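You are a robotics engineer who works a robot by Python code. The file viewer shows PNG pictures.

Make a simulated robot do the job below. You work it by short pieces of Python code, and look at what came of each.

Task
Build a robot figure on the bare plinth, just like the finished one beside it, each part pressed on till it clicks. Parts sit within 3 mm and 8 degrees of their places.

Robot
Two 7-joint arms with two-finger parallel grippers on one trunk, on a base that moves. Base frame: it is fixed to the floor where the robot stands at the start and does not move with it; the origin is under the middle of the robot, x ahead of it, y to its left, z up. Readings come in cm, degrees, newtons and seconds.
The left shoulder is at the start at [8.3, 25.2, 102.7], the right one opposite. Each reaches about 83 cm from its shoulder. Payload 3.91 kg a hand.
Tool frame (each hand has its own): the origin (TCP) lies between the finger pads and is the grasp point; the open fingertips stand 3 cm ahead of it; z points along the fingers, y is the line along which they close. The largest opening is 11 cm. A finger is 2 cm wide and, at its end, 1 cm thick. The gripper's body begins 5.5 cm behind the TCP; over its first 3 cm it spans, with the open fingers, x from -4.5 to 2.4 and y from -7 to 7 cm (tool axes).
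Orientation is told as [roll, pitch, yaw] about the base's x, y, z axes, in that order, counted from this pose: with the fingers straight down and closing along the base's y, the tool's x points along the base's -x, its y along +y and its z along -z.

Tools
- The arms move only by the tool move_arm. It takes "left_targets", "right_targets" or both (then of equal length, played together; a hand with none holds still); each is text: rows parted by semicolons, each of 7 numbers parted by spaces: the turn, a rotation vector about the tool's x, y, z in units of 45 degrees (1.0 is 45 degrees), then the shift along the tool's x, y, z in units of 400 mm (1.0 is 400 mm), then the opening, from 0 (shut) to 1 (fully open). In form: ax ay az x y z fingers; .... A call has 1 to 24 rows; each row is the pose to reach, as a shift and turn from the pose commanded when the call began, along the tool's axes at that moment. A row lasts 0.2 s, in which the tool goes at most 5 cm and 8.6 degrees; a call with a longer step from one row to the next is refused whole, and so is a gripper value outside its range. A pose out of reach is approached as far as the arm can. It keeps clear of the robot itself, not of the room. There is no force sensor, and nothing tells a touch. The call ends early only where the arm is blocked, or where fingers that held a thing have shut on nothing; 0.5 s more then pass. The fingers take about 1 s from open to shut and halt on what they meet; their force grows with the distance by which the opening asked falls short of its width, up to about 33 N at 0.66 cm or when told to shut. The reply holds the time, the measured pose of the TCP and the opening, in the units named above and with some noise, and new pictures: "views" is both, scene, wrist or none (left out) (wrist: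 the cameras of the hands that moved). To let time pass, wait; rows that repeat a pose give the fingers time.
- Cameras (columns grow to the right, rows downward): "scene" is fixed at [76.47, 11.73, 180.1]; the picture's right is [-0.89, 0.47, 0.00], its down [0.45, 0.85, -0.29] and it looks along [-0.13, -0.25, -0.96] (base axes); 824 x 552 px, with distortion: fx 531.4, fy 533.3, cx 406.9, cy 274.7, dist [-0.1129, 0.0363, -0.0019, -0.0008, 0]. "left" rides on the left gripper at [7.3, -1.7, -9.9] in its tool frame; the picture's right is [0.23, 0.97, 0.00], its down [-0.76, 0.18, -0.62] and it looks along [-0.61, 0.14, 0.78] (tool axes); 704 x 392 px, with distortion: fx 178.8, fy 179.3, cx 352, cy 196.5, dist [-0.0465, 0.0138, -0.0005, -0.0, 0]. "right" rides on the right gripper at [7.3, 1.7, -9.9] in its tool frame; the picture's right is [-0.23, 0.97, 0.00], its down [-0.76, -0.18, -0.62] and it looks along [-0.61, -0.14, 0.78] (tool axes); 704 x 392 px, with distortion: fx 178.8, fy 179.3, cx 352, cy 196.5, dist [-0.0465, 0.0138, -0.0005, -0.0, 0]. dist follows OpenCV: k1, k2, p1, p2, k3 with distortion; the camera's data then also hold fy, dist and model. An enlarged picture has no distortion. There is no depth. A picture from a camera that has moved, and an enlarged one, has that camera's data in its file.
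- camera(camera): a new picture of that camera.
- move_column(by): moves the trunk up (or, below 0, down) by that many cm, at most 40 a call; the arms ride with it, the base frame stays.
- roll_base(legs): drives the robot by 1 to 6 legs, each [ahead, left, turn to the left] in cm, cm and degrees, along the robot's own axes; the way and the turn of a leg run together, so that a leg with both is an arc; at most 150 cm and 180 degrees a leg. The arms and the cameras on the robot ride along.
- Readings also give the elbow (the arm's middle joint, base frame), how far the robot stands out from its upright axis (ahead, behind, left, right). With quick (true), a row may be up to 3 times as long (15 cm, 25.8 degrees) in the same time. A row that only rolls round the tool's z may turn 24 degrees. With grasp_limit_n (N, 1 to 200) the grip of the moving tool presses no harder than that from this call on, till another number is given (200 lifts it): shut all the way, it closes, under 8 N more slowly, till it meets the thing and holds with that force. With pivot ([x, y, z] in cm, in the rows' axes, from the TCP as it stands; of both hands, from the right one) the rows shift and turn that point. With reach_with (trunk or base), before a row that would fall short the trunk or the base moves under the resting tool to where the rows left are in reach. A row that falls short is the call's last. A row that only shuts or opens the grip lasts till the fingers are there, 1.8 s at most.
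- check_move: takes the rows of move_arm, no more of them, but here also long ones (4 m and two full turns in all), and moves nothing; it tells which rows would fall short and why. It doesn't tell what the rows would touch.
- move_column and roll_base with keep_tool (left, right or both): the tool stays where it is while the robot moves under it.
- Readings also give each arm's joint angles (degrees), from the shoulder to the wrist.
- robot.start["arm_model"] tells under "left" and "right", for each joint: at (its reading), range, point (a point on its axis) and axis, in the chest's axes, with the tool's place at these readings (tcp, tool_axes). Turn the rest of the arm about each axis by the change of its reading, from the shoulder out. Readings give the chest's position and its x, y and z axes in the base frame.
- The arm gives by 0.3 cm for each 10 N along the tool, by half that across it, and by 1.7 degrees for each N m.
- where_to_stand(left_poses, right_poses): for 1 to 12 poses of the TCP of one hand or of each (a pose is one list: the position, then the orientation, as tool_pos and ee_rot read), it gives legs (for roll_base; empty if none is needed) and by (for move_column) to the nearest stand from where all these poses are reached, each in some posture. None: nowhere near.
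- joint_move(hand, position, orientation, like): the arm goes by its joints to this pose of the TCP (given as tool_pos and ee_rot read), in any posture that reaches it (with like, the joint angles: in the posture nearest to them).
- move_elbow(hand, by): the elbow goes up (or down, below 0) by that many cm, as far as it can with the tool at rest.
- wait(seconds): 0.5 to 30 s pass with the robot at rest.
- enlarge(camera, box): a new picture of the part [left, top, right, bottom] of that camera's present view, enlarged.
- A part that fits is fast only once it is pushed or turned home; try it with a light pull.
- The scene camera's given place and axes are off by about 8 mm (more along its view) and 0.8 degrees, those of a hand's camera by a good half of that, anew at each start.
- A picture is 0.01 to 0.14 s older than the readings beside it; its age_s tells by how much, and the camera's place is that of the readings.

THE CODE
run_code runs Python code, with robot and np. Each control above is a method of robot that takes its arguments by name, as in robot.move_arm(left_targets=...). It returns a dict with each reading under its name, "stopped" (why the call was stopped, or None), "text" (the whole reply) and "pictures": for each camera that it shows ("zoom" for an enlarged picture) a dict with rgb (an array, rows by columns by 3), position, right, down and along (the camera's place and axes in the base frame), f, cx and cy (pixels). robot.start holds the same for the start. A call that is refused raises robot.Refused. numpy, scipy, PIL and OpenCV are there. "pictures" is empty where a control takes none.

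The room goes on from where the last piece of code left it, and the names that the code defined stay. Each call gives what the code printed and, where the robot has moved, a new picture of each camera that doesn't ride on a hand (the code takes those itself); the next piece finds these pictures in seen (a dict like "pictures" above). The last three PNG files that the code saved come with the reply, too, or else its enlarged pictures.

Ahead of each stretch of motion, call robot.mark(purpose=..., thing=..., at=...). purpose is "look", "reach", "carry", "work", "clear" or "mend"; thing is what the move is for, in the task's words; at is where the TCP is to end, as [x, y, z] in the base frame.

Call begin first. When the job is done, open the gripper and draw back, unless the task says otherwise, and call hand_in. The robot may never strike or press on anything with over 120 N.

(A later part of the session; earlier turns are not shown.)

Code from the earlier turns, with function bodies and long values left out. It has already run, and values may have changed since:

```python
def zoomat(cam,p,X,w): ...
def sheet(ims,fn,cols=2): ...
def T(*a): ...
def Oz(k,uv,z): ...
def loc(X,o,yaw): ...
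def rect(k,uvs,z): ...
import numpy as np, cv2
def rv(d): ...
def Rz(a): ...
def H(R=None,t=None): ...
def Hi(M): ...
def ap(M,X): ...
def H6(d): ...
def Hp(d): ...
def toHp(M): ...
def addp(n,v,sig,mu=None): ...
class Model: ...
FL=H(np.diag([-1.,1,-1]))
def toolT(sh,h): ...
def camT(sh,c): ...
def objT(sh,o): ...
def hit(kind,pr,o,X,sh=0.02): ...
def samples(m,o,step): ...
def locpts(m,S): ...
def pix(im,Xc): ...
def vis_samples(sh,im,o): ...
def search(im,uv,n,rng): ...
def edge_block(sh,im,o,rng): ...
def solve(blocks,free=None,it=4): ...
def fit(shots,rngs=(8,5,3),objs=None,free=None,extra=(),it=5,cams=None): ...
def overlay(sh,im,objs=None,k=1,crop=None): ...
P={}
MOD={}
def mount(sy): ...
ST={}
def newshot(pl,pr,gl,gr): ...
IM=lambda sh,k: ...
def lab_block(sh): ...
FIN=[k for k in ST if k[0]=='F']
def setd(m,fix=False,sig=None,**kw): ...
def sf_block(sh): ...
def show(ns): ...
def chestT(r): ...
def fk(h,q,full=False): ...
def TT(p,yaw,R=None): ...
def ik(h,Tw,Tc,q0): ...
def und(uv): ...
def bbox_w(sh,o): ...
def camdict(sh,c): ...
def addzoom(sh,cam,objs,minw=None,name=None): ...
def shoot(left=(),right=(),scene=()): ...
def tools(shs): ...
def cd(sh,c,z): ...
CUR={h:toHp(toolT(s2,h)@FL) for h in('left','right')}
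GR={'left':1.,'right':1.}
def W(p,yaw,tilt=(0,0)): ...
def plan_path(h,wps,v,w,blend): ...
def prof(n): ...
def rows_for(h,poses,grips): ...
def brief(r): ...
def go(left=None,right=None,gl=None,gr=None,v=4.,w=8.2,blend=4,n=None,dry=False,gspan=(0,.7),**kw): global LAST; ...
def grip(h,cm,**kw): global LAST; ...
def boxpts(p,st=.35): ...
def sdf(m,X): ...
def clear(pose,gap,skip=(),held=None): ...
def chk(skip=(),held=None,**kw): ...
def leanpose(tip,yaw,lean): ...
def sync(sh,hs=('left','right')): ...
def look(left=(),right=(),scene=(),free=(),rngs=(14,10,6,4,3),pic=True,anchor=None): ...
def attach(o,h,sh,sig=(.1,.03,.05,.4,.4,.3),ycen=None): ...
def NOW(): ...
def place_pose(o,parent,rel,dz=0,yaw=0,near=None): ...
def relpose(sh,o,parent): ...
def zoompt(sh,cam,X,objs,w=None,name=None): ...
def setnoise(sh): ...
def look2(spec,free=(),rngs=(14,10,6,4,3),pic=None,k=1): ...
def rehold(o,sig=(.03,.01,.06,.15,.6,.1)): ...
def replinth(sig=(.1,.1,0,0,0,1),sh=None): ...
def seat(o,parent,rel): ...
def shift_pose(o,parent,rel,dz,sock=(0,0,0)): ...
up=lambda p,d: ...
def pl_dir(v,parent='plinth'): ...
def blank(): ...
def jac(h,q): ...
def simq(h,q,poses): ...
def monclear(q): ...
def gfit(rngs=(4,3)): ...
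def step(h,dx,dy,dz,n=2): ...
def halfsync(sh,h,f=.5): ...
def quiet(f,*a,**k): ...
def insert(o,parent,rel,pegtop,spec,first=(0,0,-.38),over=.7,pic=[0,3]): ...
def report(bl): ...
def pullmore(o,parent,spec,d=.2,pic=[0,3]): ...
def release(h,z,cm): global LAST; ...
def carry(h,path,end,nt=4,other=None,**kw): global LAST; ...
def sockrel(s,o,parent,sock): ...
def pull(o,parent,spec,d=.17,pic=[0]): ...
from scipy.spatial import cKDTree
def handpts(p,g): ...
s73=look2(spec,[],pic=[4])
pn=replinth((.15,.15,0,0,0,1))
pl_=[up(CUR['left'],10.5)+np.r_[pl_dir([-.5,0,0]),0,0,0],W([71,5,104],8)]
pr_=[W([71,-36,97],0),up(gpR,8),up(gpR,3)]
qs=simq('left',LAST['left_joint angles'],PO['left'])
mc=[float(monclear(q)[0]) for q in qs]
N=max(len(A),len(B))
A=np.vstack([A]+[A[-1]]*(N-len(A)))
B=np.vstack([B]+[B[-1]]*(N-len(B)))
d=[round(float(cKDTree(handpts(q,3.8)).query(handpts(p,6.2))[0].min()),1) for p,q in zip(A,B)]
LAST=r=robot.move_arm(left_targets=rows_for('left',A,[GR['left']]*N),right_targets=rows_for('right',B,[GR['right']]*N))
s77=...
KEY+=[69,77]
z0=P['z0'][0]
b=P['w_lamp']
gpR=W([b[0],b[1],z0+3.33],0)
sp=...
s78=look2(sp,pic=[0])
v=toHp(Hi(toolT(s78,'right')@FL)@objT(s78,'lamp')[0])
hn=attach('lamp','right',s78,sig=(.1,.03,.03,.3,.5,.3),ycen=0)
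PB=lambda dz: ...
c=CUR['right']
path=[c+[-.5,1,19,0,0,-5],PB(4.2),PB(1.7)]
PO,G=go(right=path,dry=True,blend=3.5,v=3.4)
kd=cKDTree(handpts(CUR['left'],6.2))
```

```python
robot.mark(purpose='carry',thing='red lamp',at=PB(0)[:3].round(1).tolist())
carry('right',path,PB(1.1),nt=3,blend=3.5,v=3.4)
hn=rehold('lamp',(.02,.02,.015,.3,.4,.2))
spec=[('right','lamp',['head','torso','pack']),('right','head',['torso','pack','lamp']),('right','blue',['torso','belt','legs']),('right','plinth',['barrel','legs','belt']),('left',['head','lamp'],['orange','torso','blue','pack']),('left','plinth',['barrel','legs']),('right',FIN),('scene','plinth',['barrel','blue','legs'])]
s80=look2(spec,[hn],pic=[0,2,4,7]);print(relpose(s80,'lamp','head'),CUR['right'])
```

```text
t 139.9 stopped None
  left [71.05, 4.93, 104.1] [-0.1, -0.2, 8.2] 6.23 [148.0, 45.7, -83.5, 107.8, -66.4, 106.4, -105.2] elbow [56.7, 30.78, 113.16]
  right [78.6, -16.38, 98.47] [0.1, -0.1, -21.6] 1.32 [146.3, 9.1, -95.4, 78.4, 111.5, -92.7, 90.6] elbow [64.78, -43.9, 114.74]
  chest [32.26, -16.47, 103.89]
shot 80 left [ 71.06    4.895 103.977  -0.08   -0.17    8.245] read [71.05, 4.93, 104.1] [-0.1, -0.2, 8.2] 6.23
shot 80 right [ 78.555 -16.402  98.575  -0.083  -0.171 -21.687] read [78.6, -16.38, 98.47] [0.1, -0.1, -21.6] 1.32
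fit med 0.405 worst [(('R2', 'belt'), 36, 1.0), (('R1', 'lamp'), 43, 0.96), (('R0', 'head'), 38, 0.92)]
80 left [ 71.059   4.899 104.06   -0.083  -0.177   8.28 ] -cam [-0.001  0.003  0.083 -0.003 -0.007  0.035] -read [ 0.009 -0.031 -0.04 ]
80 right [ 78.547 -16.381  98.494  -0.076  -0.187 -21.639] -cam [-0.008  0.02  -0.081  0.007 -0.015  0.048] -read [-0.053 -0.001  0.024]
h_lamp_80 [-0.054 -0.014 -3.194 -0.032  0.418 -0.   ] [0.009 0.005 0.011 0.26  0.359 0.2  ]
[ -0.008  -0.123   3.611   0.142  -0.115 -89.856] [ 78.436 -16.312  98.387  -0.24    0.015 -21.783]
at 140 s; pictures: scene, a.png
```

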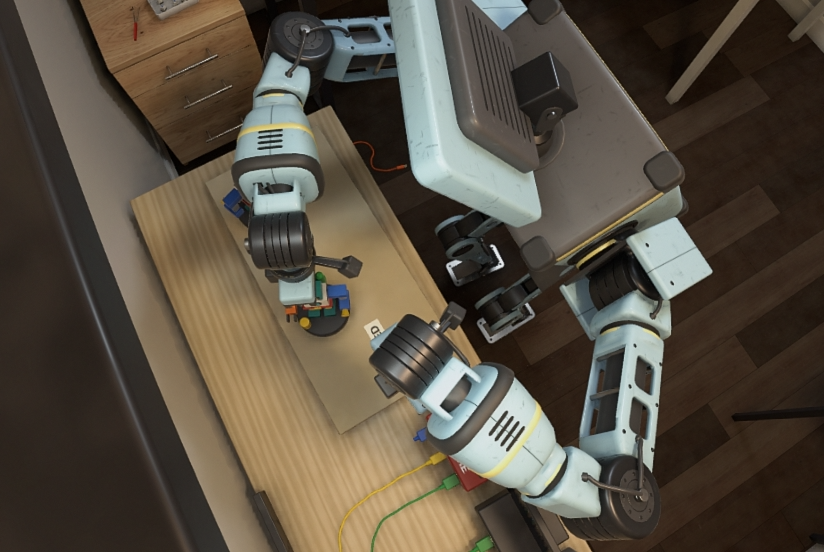

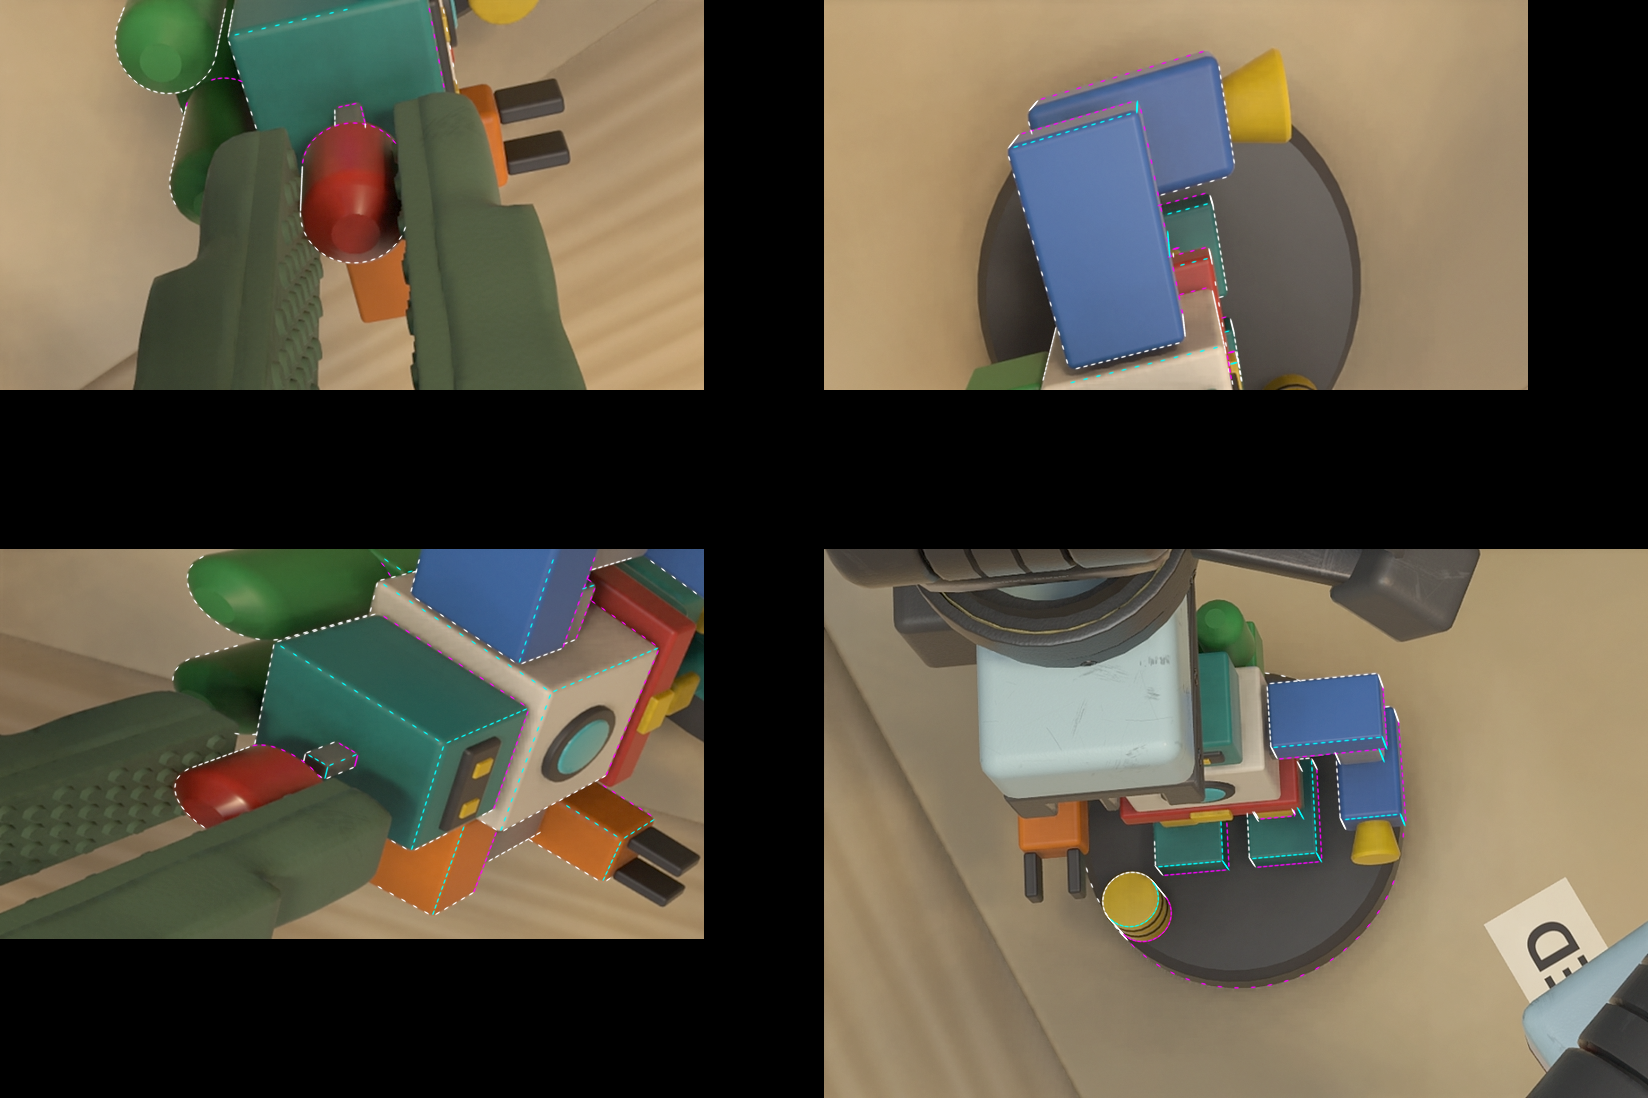

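```python
step('right',.005,.1,-.38,n=3)
s81=look2(spec,[],pic=[4]);print(relpose(s81,'lamp','head'),CUR['right'])
```

```text
t 140.8 stopped None
  left [71.05, 4.94, 104.1] [-0.1, -0.2, 8.2] 6.23 [148.0, 45.7, -83.5, 107.8, -66.4, 106.4, -105.2] elbow [56.7, 30.78, 113.16]
  right [78.45, -16.15, 97.94] [0.1, -0.1, -21.6] 1.32 [145.9, 9.2, -95.5, 79.1, 111.2, -92.2, 91.2] elbow [65.06, -44.04, 114.82]
  chest [32.26, -16.45, 103.89]
shot 81 left [ 71.059   4.906 103.976  -0.083  -0.166   8.251] read [71.05, 4.94, 104.1] [-0.1, -0.2, 8.2] 6.23
shot 81 right [ 78.485 -16.19   97.956  -0.057  -0.199 -21.618] read [78.45, -16.15, 97.94] [0.1, -0.1, -21.6] 1.32
fit med 0.42 worst [(('R2', 'belt'), 39, 1.05), (('R1', 'lamp'), 42, 0.98), (('R0', 'lamp'), 43, 0.92)]
81 left [ 71.069   4.89  104.049  -0.068  -0.172   8.273] -cam [ 0.01  -0.016  0.073  0.015 -0.006  0.022] -read [ 0.019 -0.05  -0.051]
81 right [ 78.376 -16.261  97.973  -0.076  -0.174 -21.628] -cam [-0.108 -0.071  0.017 -0.019  0.024 -0.01 ] -read [-0.074 -0.111  0.033]
[  0.042   0.08    3.09    0.154  -0.111 -89.845] [ 78.345 -16.269  98.007  -0.24    0.015 -21.783]
at 141 s; pictures: scene, a.png
```

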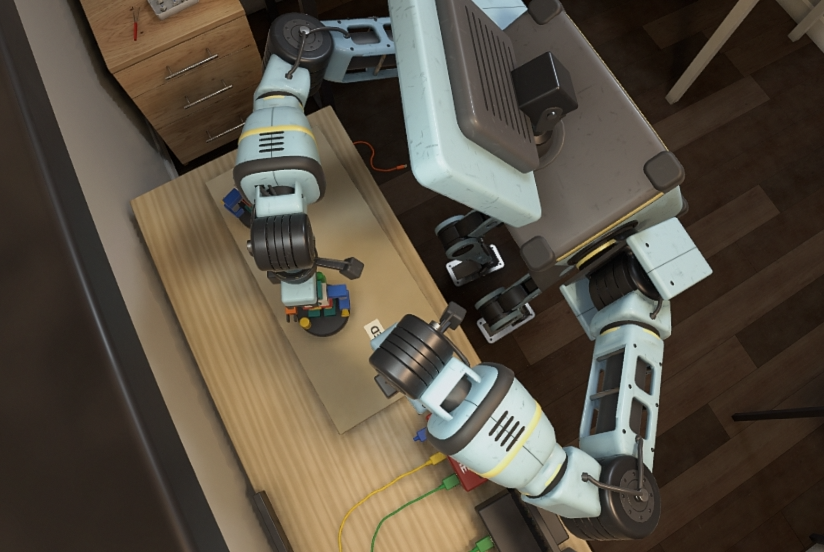

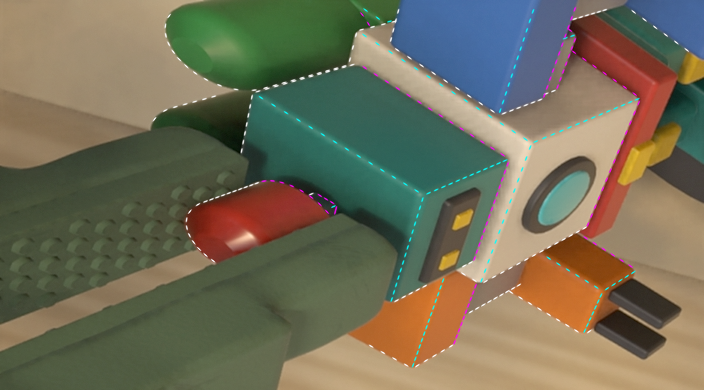

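```python
step('right',-.03,-.055,-.12,n=2)
s82=look2(spec,[],pic=[4]);print(relpose(s82,'lamp','head'),CUR['right'])
```

```text
t 141.6 stopped None
  left [71.05, 4.94, 104.1] [-0.1, -0.2, 8.2] 6.23 [148.0, 45.7, -83.5, 107.8, -66.4, 106.4, -105.2] elbow [56.7, 30.78, 113.16]
  right [78.53, -16.29, 97.76] [0.1, -0.1, -21.6] 1.32 [145.7, 9.2, -95.6, 79.2, 111.0, -92.1, 91.1] elbow [65.12, -44.0, 114.54]
  chest [32.26, -16.45, 103.89]
shot 82 left [ 71.06    4.905 103.977  -0.079  -0.168   8.243] read [71.05, 4.94, 104.1] [-0.1, -0.2, 8.2] 6.23
shot 82 right [ 78.312 -16.276  97.73   -0.064  -0.145 -21.666] read [78.53, -16.29, 97.76] [0.1, -0.1, -21.6] 1.32
fit med 0.415 worst [(('R1', 'lamp'), 41, 1.16), (('R2', 'belt'), 39, 0.95), (('R0', 'lamp'), 42, 0.91)]
82 left [ 71.055   4.911 104.06   -0.076  -0.17    8.267] -cam [-0.005  0.006  0.083  0.004 -0.002  0.024] -read [ 0.005 -0.029 -0.04 ]
82 right [ 78.45  -16.296  97.769  -0.062  -0.165 -21.64 ] -cam [ 0.138 -0.02   0.039  0.003 -0.02   0.027] -read [-0.08  -0.006  0.009]
[  0.037  -0.001   2.886   0.168  -0.12  -89.857] [ 78.385 -16.318  97.887  -0.24    0.015 -21.783]
at 142 s; pictures: scene, a.png
```

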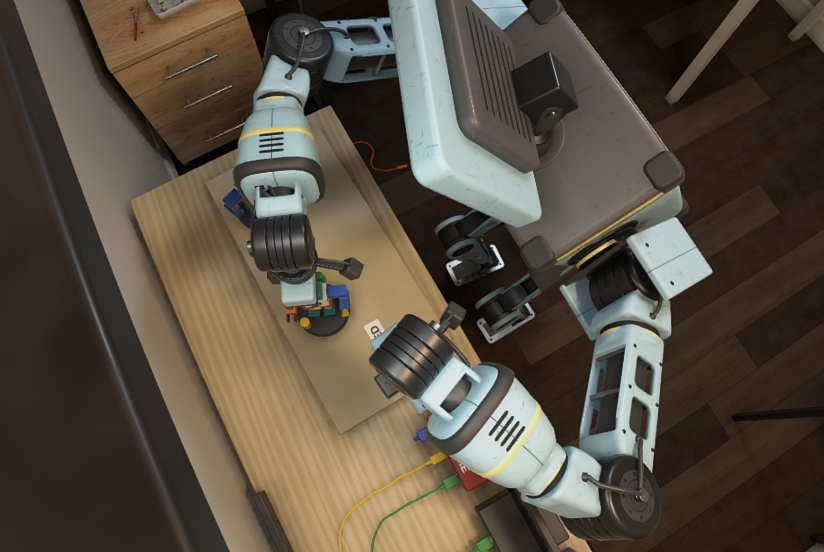

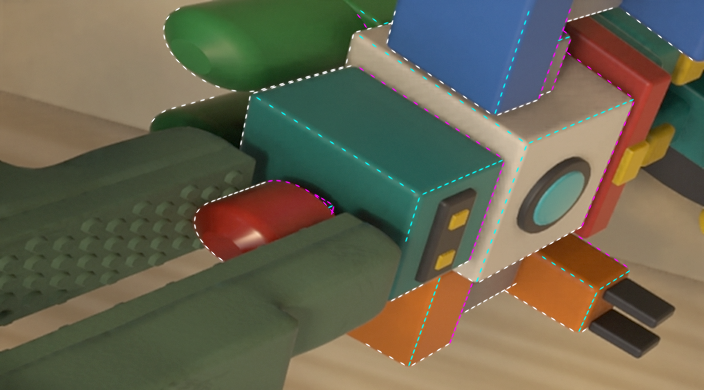

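```python
robot.mark(purpose='work',thing='press the red lamp on till it clicks',at=[78.4,-16.3,97.3])
step('right',-.02,0,-.5-.72,n=5)
hn=rehold('lamp',(.02,.02,.06,.2,.4,.2));pn=replinth((.1,.1,0,.3,.3,1))
s83=look2(spec,[hn,pn],pic=[0,4]);print(relpose(s83,'lamp','head'),CUR['right'])
```

```text
t 142.8 stopped None
  left [70.99, 4.93, 104.13] [-0.1, -0.3, 8.2] 6.23 [148.0, 45.7, -83.5, 107.8, -66.4, 106.4, -105.2] elbow [56.7, 30.78, 113.16]
  right [78.45, -16.41, 97.16] [0.2, -0.3, -21.8] 1.32 [145.1, 9.5, -95.7, 79.9, 110.4, -91.4, 91.5] elbow [65.4, -44.31, 114.51]
  chest [32.05, -16.48, 103.89]
shot 83 left [ 70.997   4.896 104.002  -0.077  -0.21    8.244] read [70.99, 4.93, 104.13] [-0.1, -0.3, 8.2] 6.23
shot 83 right [ 78.274 -16.343  97.217   0.075  -0.395 -21.677] read [78.45, -16.41, 97.16] [0.2, -0.3, -21.8] 1.32
fit med 0.43 worst [(('R2', 'belt'), 41, 0.67), (('L4', 'torso'), 98, 0.66), (('R1', 'lamp'), 43, 0.63)]
83 left [ 70.982   4.919 104.116  -0.094  -0.209   8.292] -cam [-0.015  0.023  0.114 -0.017  0.     0.048] -read [-0.008 -0.011 -0.014]
83 right [ 78.423 -16.341  97.2     0.068  -0.393 -21.704] -cam [ 0.15   0.002 -0.017 -0.007  0.001 -0.027] -read [-0.027  0.069  0.04 ]
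h_lamp_83 [-0.069 -0.015 -3.174 -0.1    0.622 -0.   ] [0.012 0.005 0.017 0.186 0.365 0.2  ]
w_plinth_83 [ 78.393 -16.335   0.     -0.111  -0.067  67.772] [0.005 0.007 0.    0.037 0.036 0.038]
[ -0.017  -0.005   2.338   0.311  -0.336 -89.972] [ 78.377 -16.336  96.667  -0.24    0.015 -21.783]
at 143 s; pictures: scene, a.png
```

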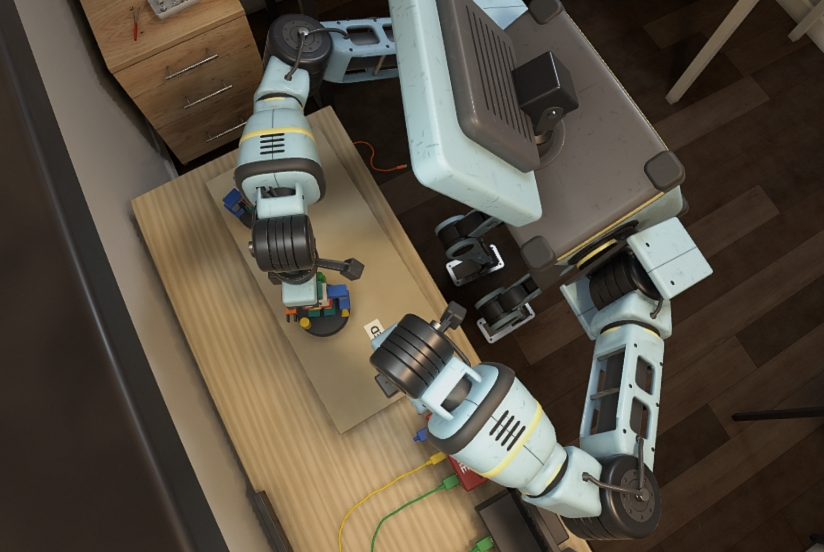

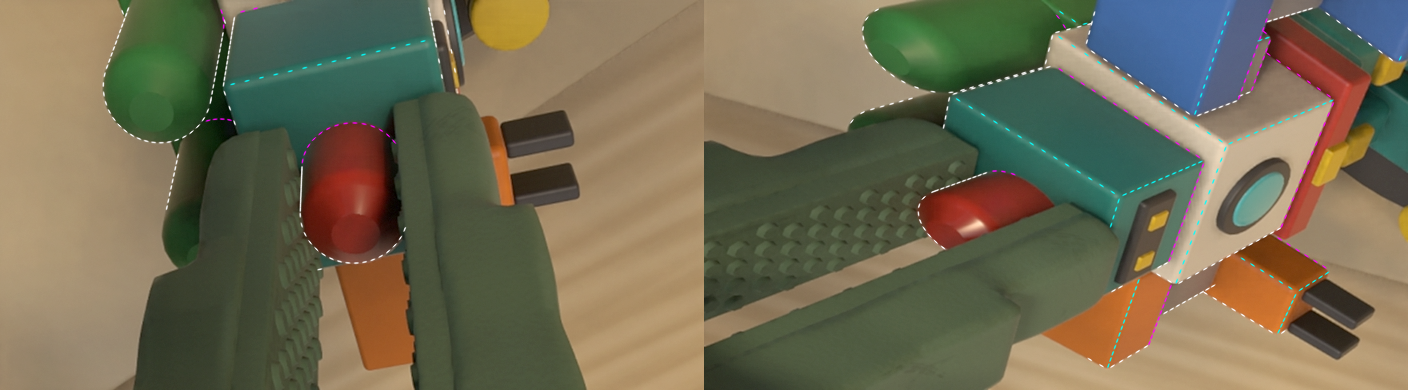

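```python
zs=pull('lamp','head',spec,d=.4,pic=[0,4])
```

```text
t 143.8 stopped None
  left [71.07, 4.94, 104.1] [-0.1, -0.2, 8.2] 6.23 [148.0, 45.7, -83.5, 107.8, -66.3, 106.4, -105.2] elbow [56.7, 30.78, 113.16]
  right [78.5, -16.35, 97.33] [-0.1, 0.0, -21.7] 1.32 [145.2, 9.4, -95.5, 79.5, 110.6, -92.0, 91.3] elbow [65.09, -44.07, 113.96]
  chest [32.22, -16.43, 103.68]
shot 84 left [ 71.079   4.906 103.976  -0.083  -0.166   8.25 ] read [71.07, 4.94, 104.1] [-0.1, -0.2, 8.2] 6.23
shot 84 right [ 78.43  -16.256  97.393  -0.048  -0.089 -21.688] read [78.5, -16.35, 97.33] [-0.1, 0.0, -21.7] 1.32
fit med 0.385 worst [(('L4', 'torso'), 96, 0.87), (('R0', 'head'), 43, 0.67), (('R1', 'torso'), 24, 0.63)]
84 left [ 71.073   4.913 104.106  -0.083  -0.143   8.292] -cam [-0.006  0.007  0.129  0.     0.023  0.042] -read [ 0.003 -0.027  0.006]
84 right [ 78.452 -16.34   97.402  -0.086  -0.089 -21.641] -cam [ 0.022 -0.084  0.009 -0.038  0.     0.047] -read [-0.048  0.01   0.072]
h_lamp_84 [-0.077 -0.014 -3.161 -0.146  0.726 -0.   ] [0.011 0.005 0.016 0.186 0.283 0.2  ]
w_plinth_84 [ 78.332 -16.447   0.201  -0.524   0.208  67.784] [0.006 0.012 0.024 0.041 0.037 0.039]
rel [ -0.019   0.      2.352   0.538  -0.52  -89.92 ] hand rose 0.20167460880736598
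at 144 s; pictures: scene, a.png
```

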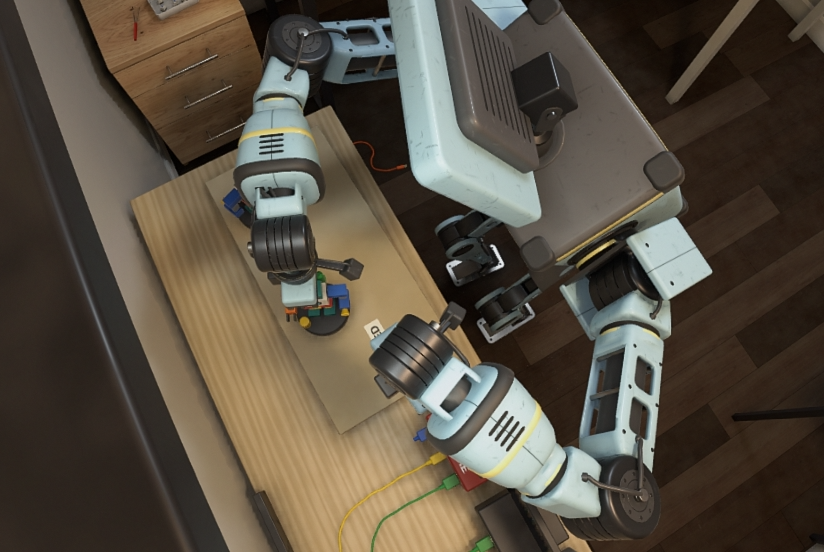

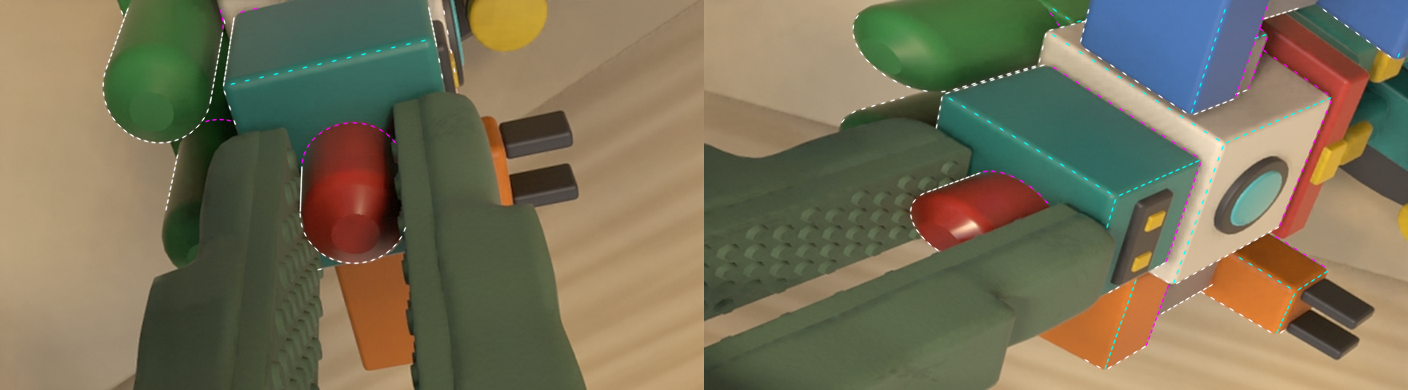

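```python
robot.mark(purpose='clear',thing='red lamp',at=[68,-35,104])
release('right',97.1,4.0)
seat('lamp','head',(0,0,2.39));pn=replinth((.15,.15,0,0,0,1))
path=[up(CUR['right'],6.5),W([68,-35,104],-10)]
chk(right=path,gr=11,gspan=(.3,.9),blend=2.5,v=3.6)
go(right=path,gr=11,gspan=(.3,.9),blend=2.5,v=3.6)
ALL=['legs','belt','torso','head','lamp','blue','orange','pack','barrel']
for o in ALL:
    addp('e_'+o,P['r_'+o],[.15,.15,.15,1,1,3]);ST[o]=(o,('c',ST[o][1][1],'e_'+o))
s85=look2([('right',['torso','head','lamp','pack'],ALL),('right','plinth',ALL),('right',FIN),('left',['torso','head','lamp'],ALL),('left','plinth',ALL),('scene',['plinth','orange','blue','lamp','pack'],ALL),('scene',FIN)],[pn],pic=None)
addp('w_Fend',P['w_Fplinth'],[.3,.3,0,0,0,3]);s85['st']['Fplinth']=('plinth',('w','w_Fend'))
report(fit([s85],(5,4,3),free=lambda n:n[0] in 'nge' or n in(pn,'w_Fend')))
for o in ALL: print(o,relpose(s85,o,'plinth')-relpose(s85,'F'+o,'Fplinth'))
print('plinth moved',P[pn]-P['w_plinth'],'finished moved',P['w_Fend']-P['w_Fplinth'])
sheet([s85['ims'][i]['rgb'] for i in(5,6,3,0)],'a.png')
```

```text
t 145.0 stopped None
  left [71.06, 4.92, 104.09] [-0.1, -0.2, 8.2] 6.23 [148.0, 45.7, -83.5, 107.8, -66.4, 106.4, -105.2] elbow [56.7, 30.78, 113.16]
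  right [78.6, -16.29, 96.97] [0.0, -0.1, -21.7] 3.98 [144.9, 9.5, -95.6, 79.8, 110.2, -91.7, 91.4] elbow [65.48, -44.19, 114.09]
  chest [32.21, -16.44, 103.68]
right 10 rows [('lamp', (1.26, 0)), ('head', (1.43, 0)), ('pack', (1.72, 0)), ('Fpack', (11.12, 7)), ('Forange', (11.57, 8))]
hands apart 22.6
t 147.5 stopped None
  left [71.04, 4.94, 104.11] [-0.1, -0.2, 8.2] 6.23 [148.0, 45.7, -83.5, 107.8, -66.3, 106.4, -105.2] elbow [56.7, 30.78, 113.16]
  right [68.19, -34.92, 103.67] [0.3, -0.2, -10.1] 11.0 [154.0, 44.3, -89.2, 113.6, 118.4, -100.5, 82.4] elbow [56.54, -62.6, 115.82]
  chest [32.2, -16.43, 103.68]
shot 85 left [ 71.051   4.905 103.987  -0.091  -0.176   8.255] read [71.04, 4.94, 104.11] [-0.1, -0.2, 8.2] 6.23
shot 85 right [ 68.041 -34.86  103.601   0.297  -0.297 -10.078] read [68.19, -34.92, 103.67] [0.3, -0.2, -10.1] 11.0
fit med 0.39 worst [(('R2', 'Fbelt'), 25, 1.02), (('R0', 'belt'), 35, 0.9), (('S6', 'Fbelt'), 31, 0.8)]
85 left [ 71.065   4.901 104.082  -0.078  -0.167   8.26 ] -cam [ 0.014 -0.004  0.095  0.013  0.009  0.005] -read [ 0.025 -0.039 -0.028]
85 right [ 68.049 -34.984 103.73    0.211  -0.268 -10.014] -cam [ 0.008 -0.124  0.129 -0.086  0.029  0.064] -read [-0.141 -0.064  0.06 ]
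w_plinth_85 [ 78.374 -16.425   0.      0.      0.     67.719] [0.002 0.003 0.    0.    0.    0.036]
fit med 0.37 worst [(('R2', 'Fbelt'), 25, 0.99), (('R1', 'head'), 50, 0.89), (('S6', 'Fbelt'), 31, 0.87)]
legs [-0.006  0.01   0.027  0.308 -0.188  0.15 ]
belt [ 0.087 -0.02  -0.017 -0.239  0.062 -0.048]
torso [-0.013 -0.005  0.035 -0.119  0.283  0.289]
head [0.001 0.002 0.029 0.101 0.054 0.248]
lamp [ 0.025 -0.009  0.001 -0.075 -0.3    0.248]
blue [-0.048 -0.001  0.055  0.03   0.266  0.5  ]
orange [ 0.053  0.     0.012 -0.037 -0.156 -0.04 ]
pack [ 0.012 -0.017  0.026  0.024 -0.1    0.409]
barrel [-0.006 -0.016  0.002  0.196  0.135  0.   ]
plinth moved [-0.081 -0.652  0.     0.     0.    -0.861] finished moved [ 0.001 -0.005  0.     0.     0.     0.01 ]
at 147 s; pictures: scene, a.png
```

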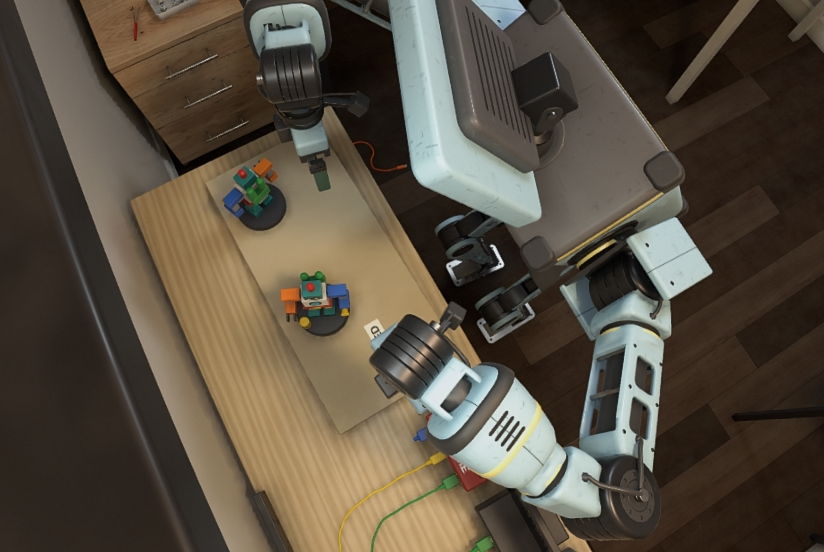

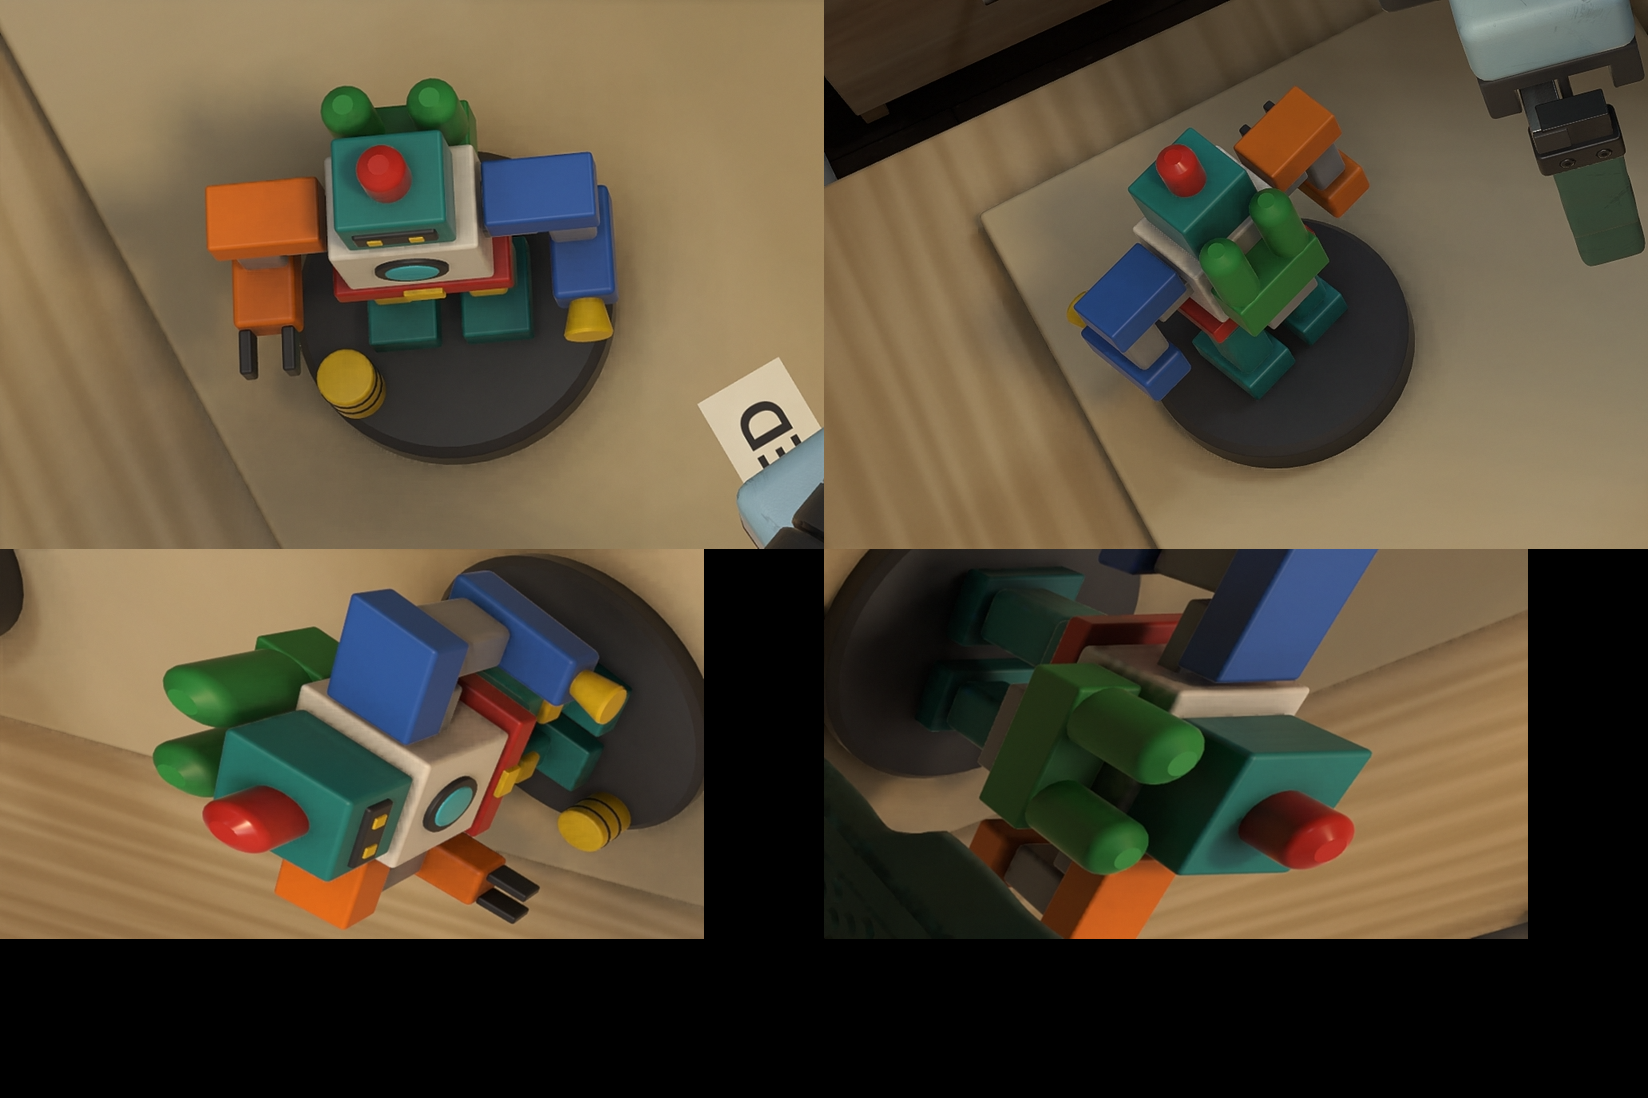

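```python
from PIL import Image
r = robot.camera(camera="scene")
Image.fromarray(np.asarray(r["pictures"]["scene"]["rgb"]).astype(np.uint8)).save("final_scene.png")
for c in ("left","right"):
    q = robot.camera(camera=c)
    Image.fromarray(np.asarray(q["pictures"][c]["rgb"]).astype(np.uint8)).save(f"final_{c}.png")
print(r["text"][:1200])
```

```text
taken
at 147 s; pictures: final_scene.png, final_left.png, final_right.png
```

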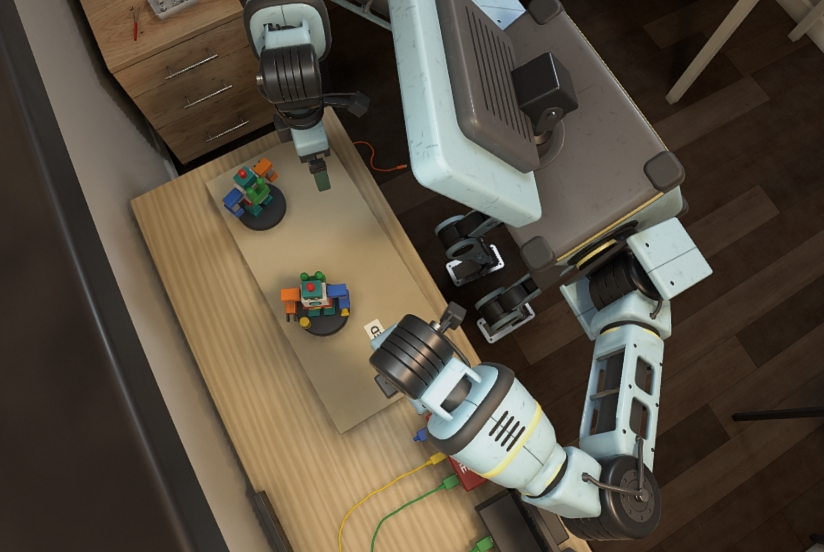

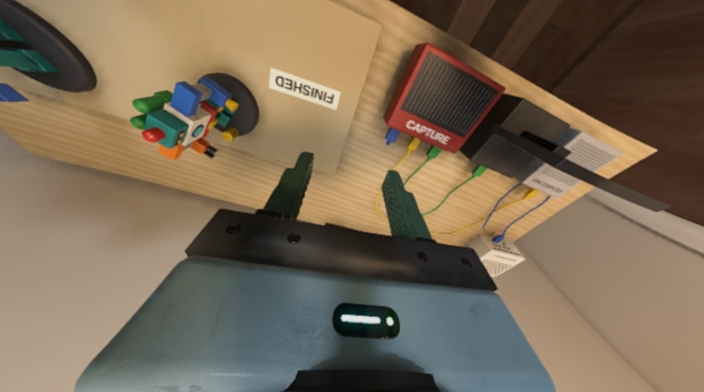

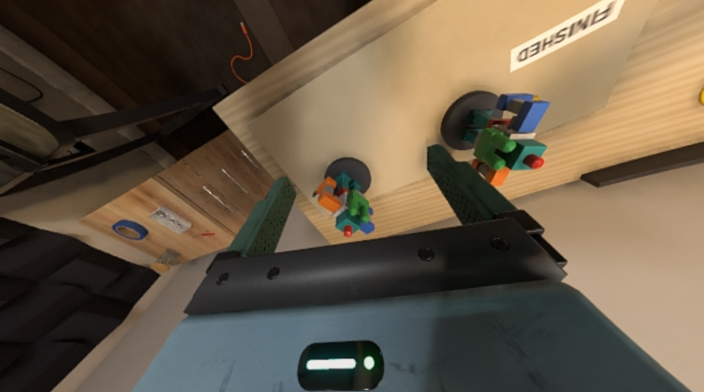

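Request:
hand_in()

```text
Handed in.
```

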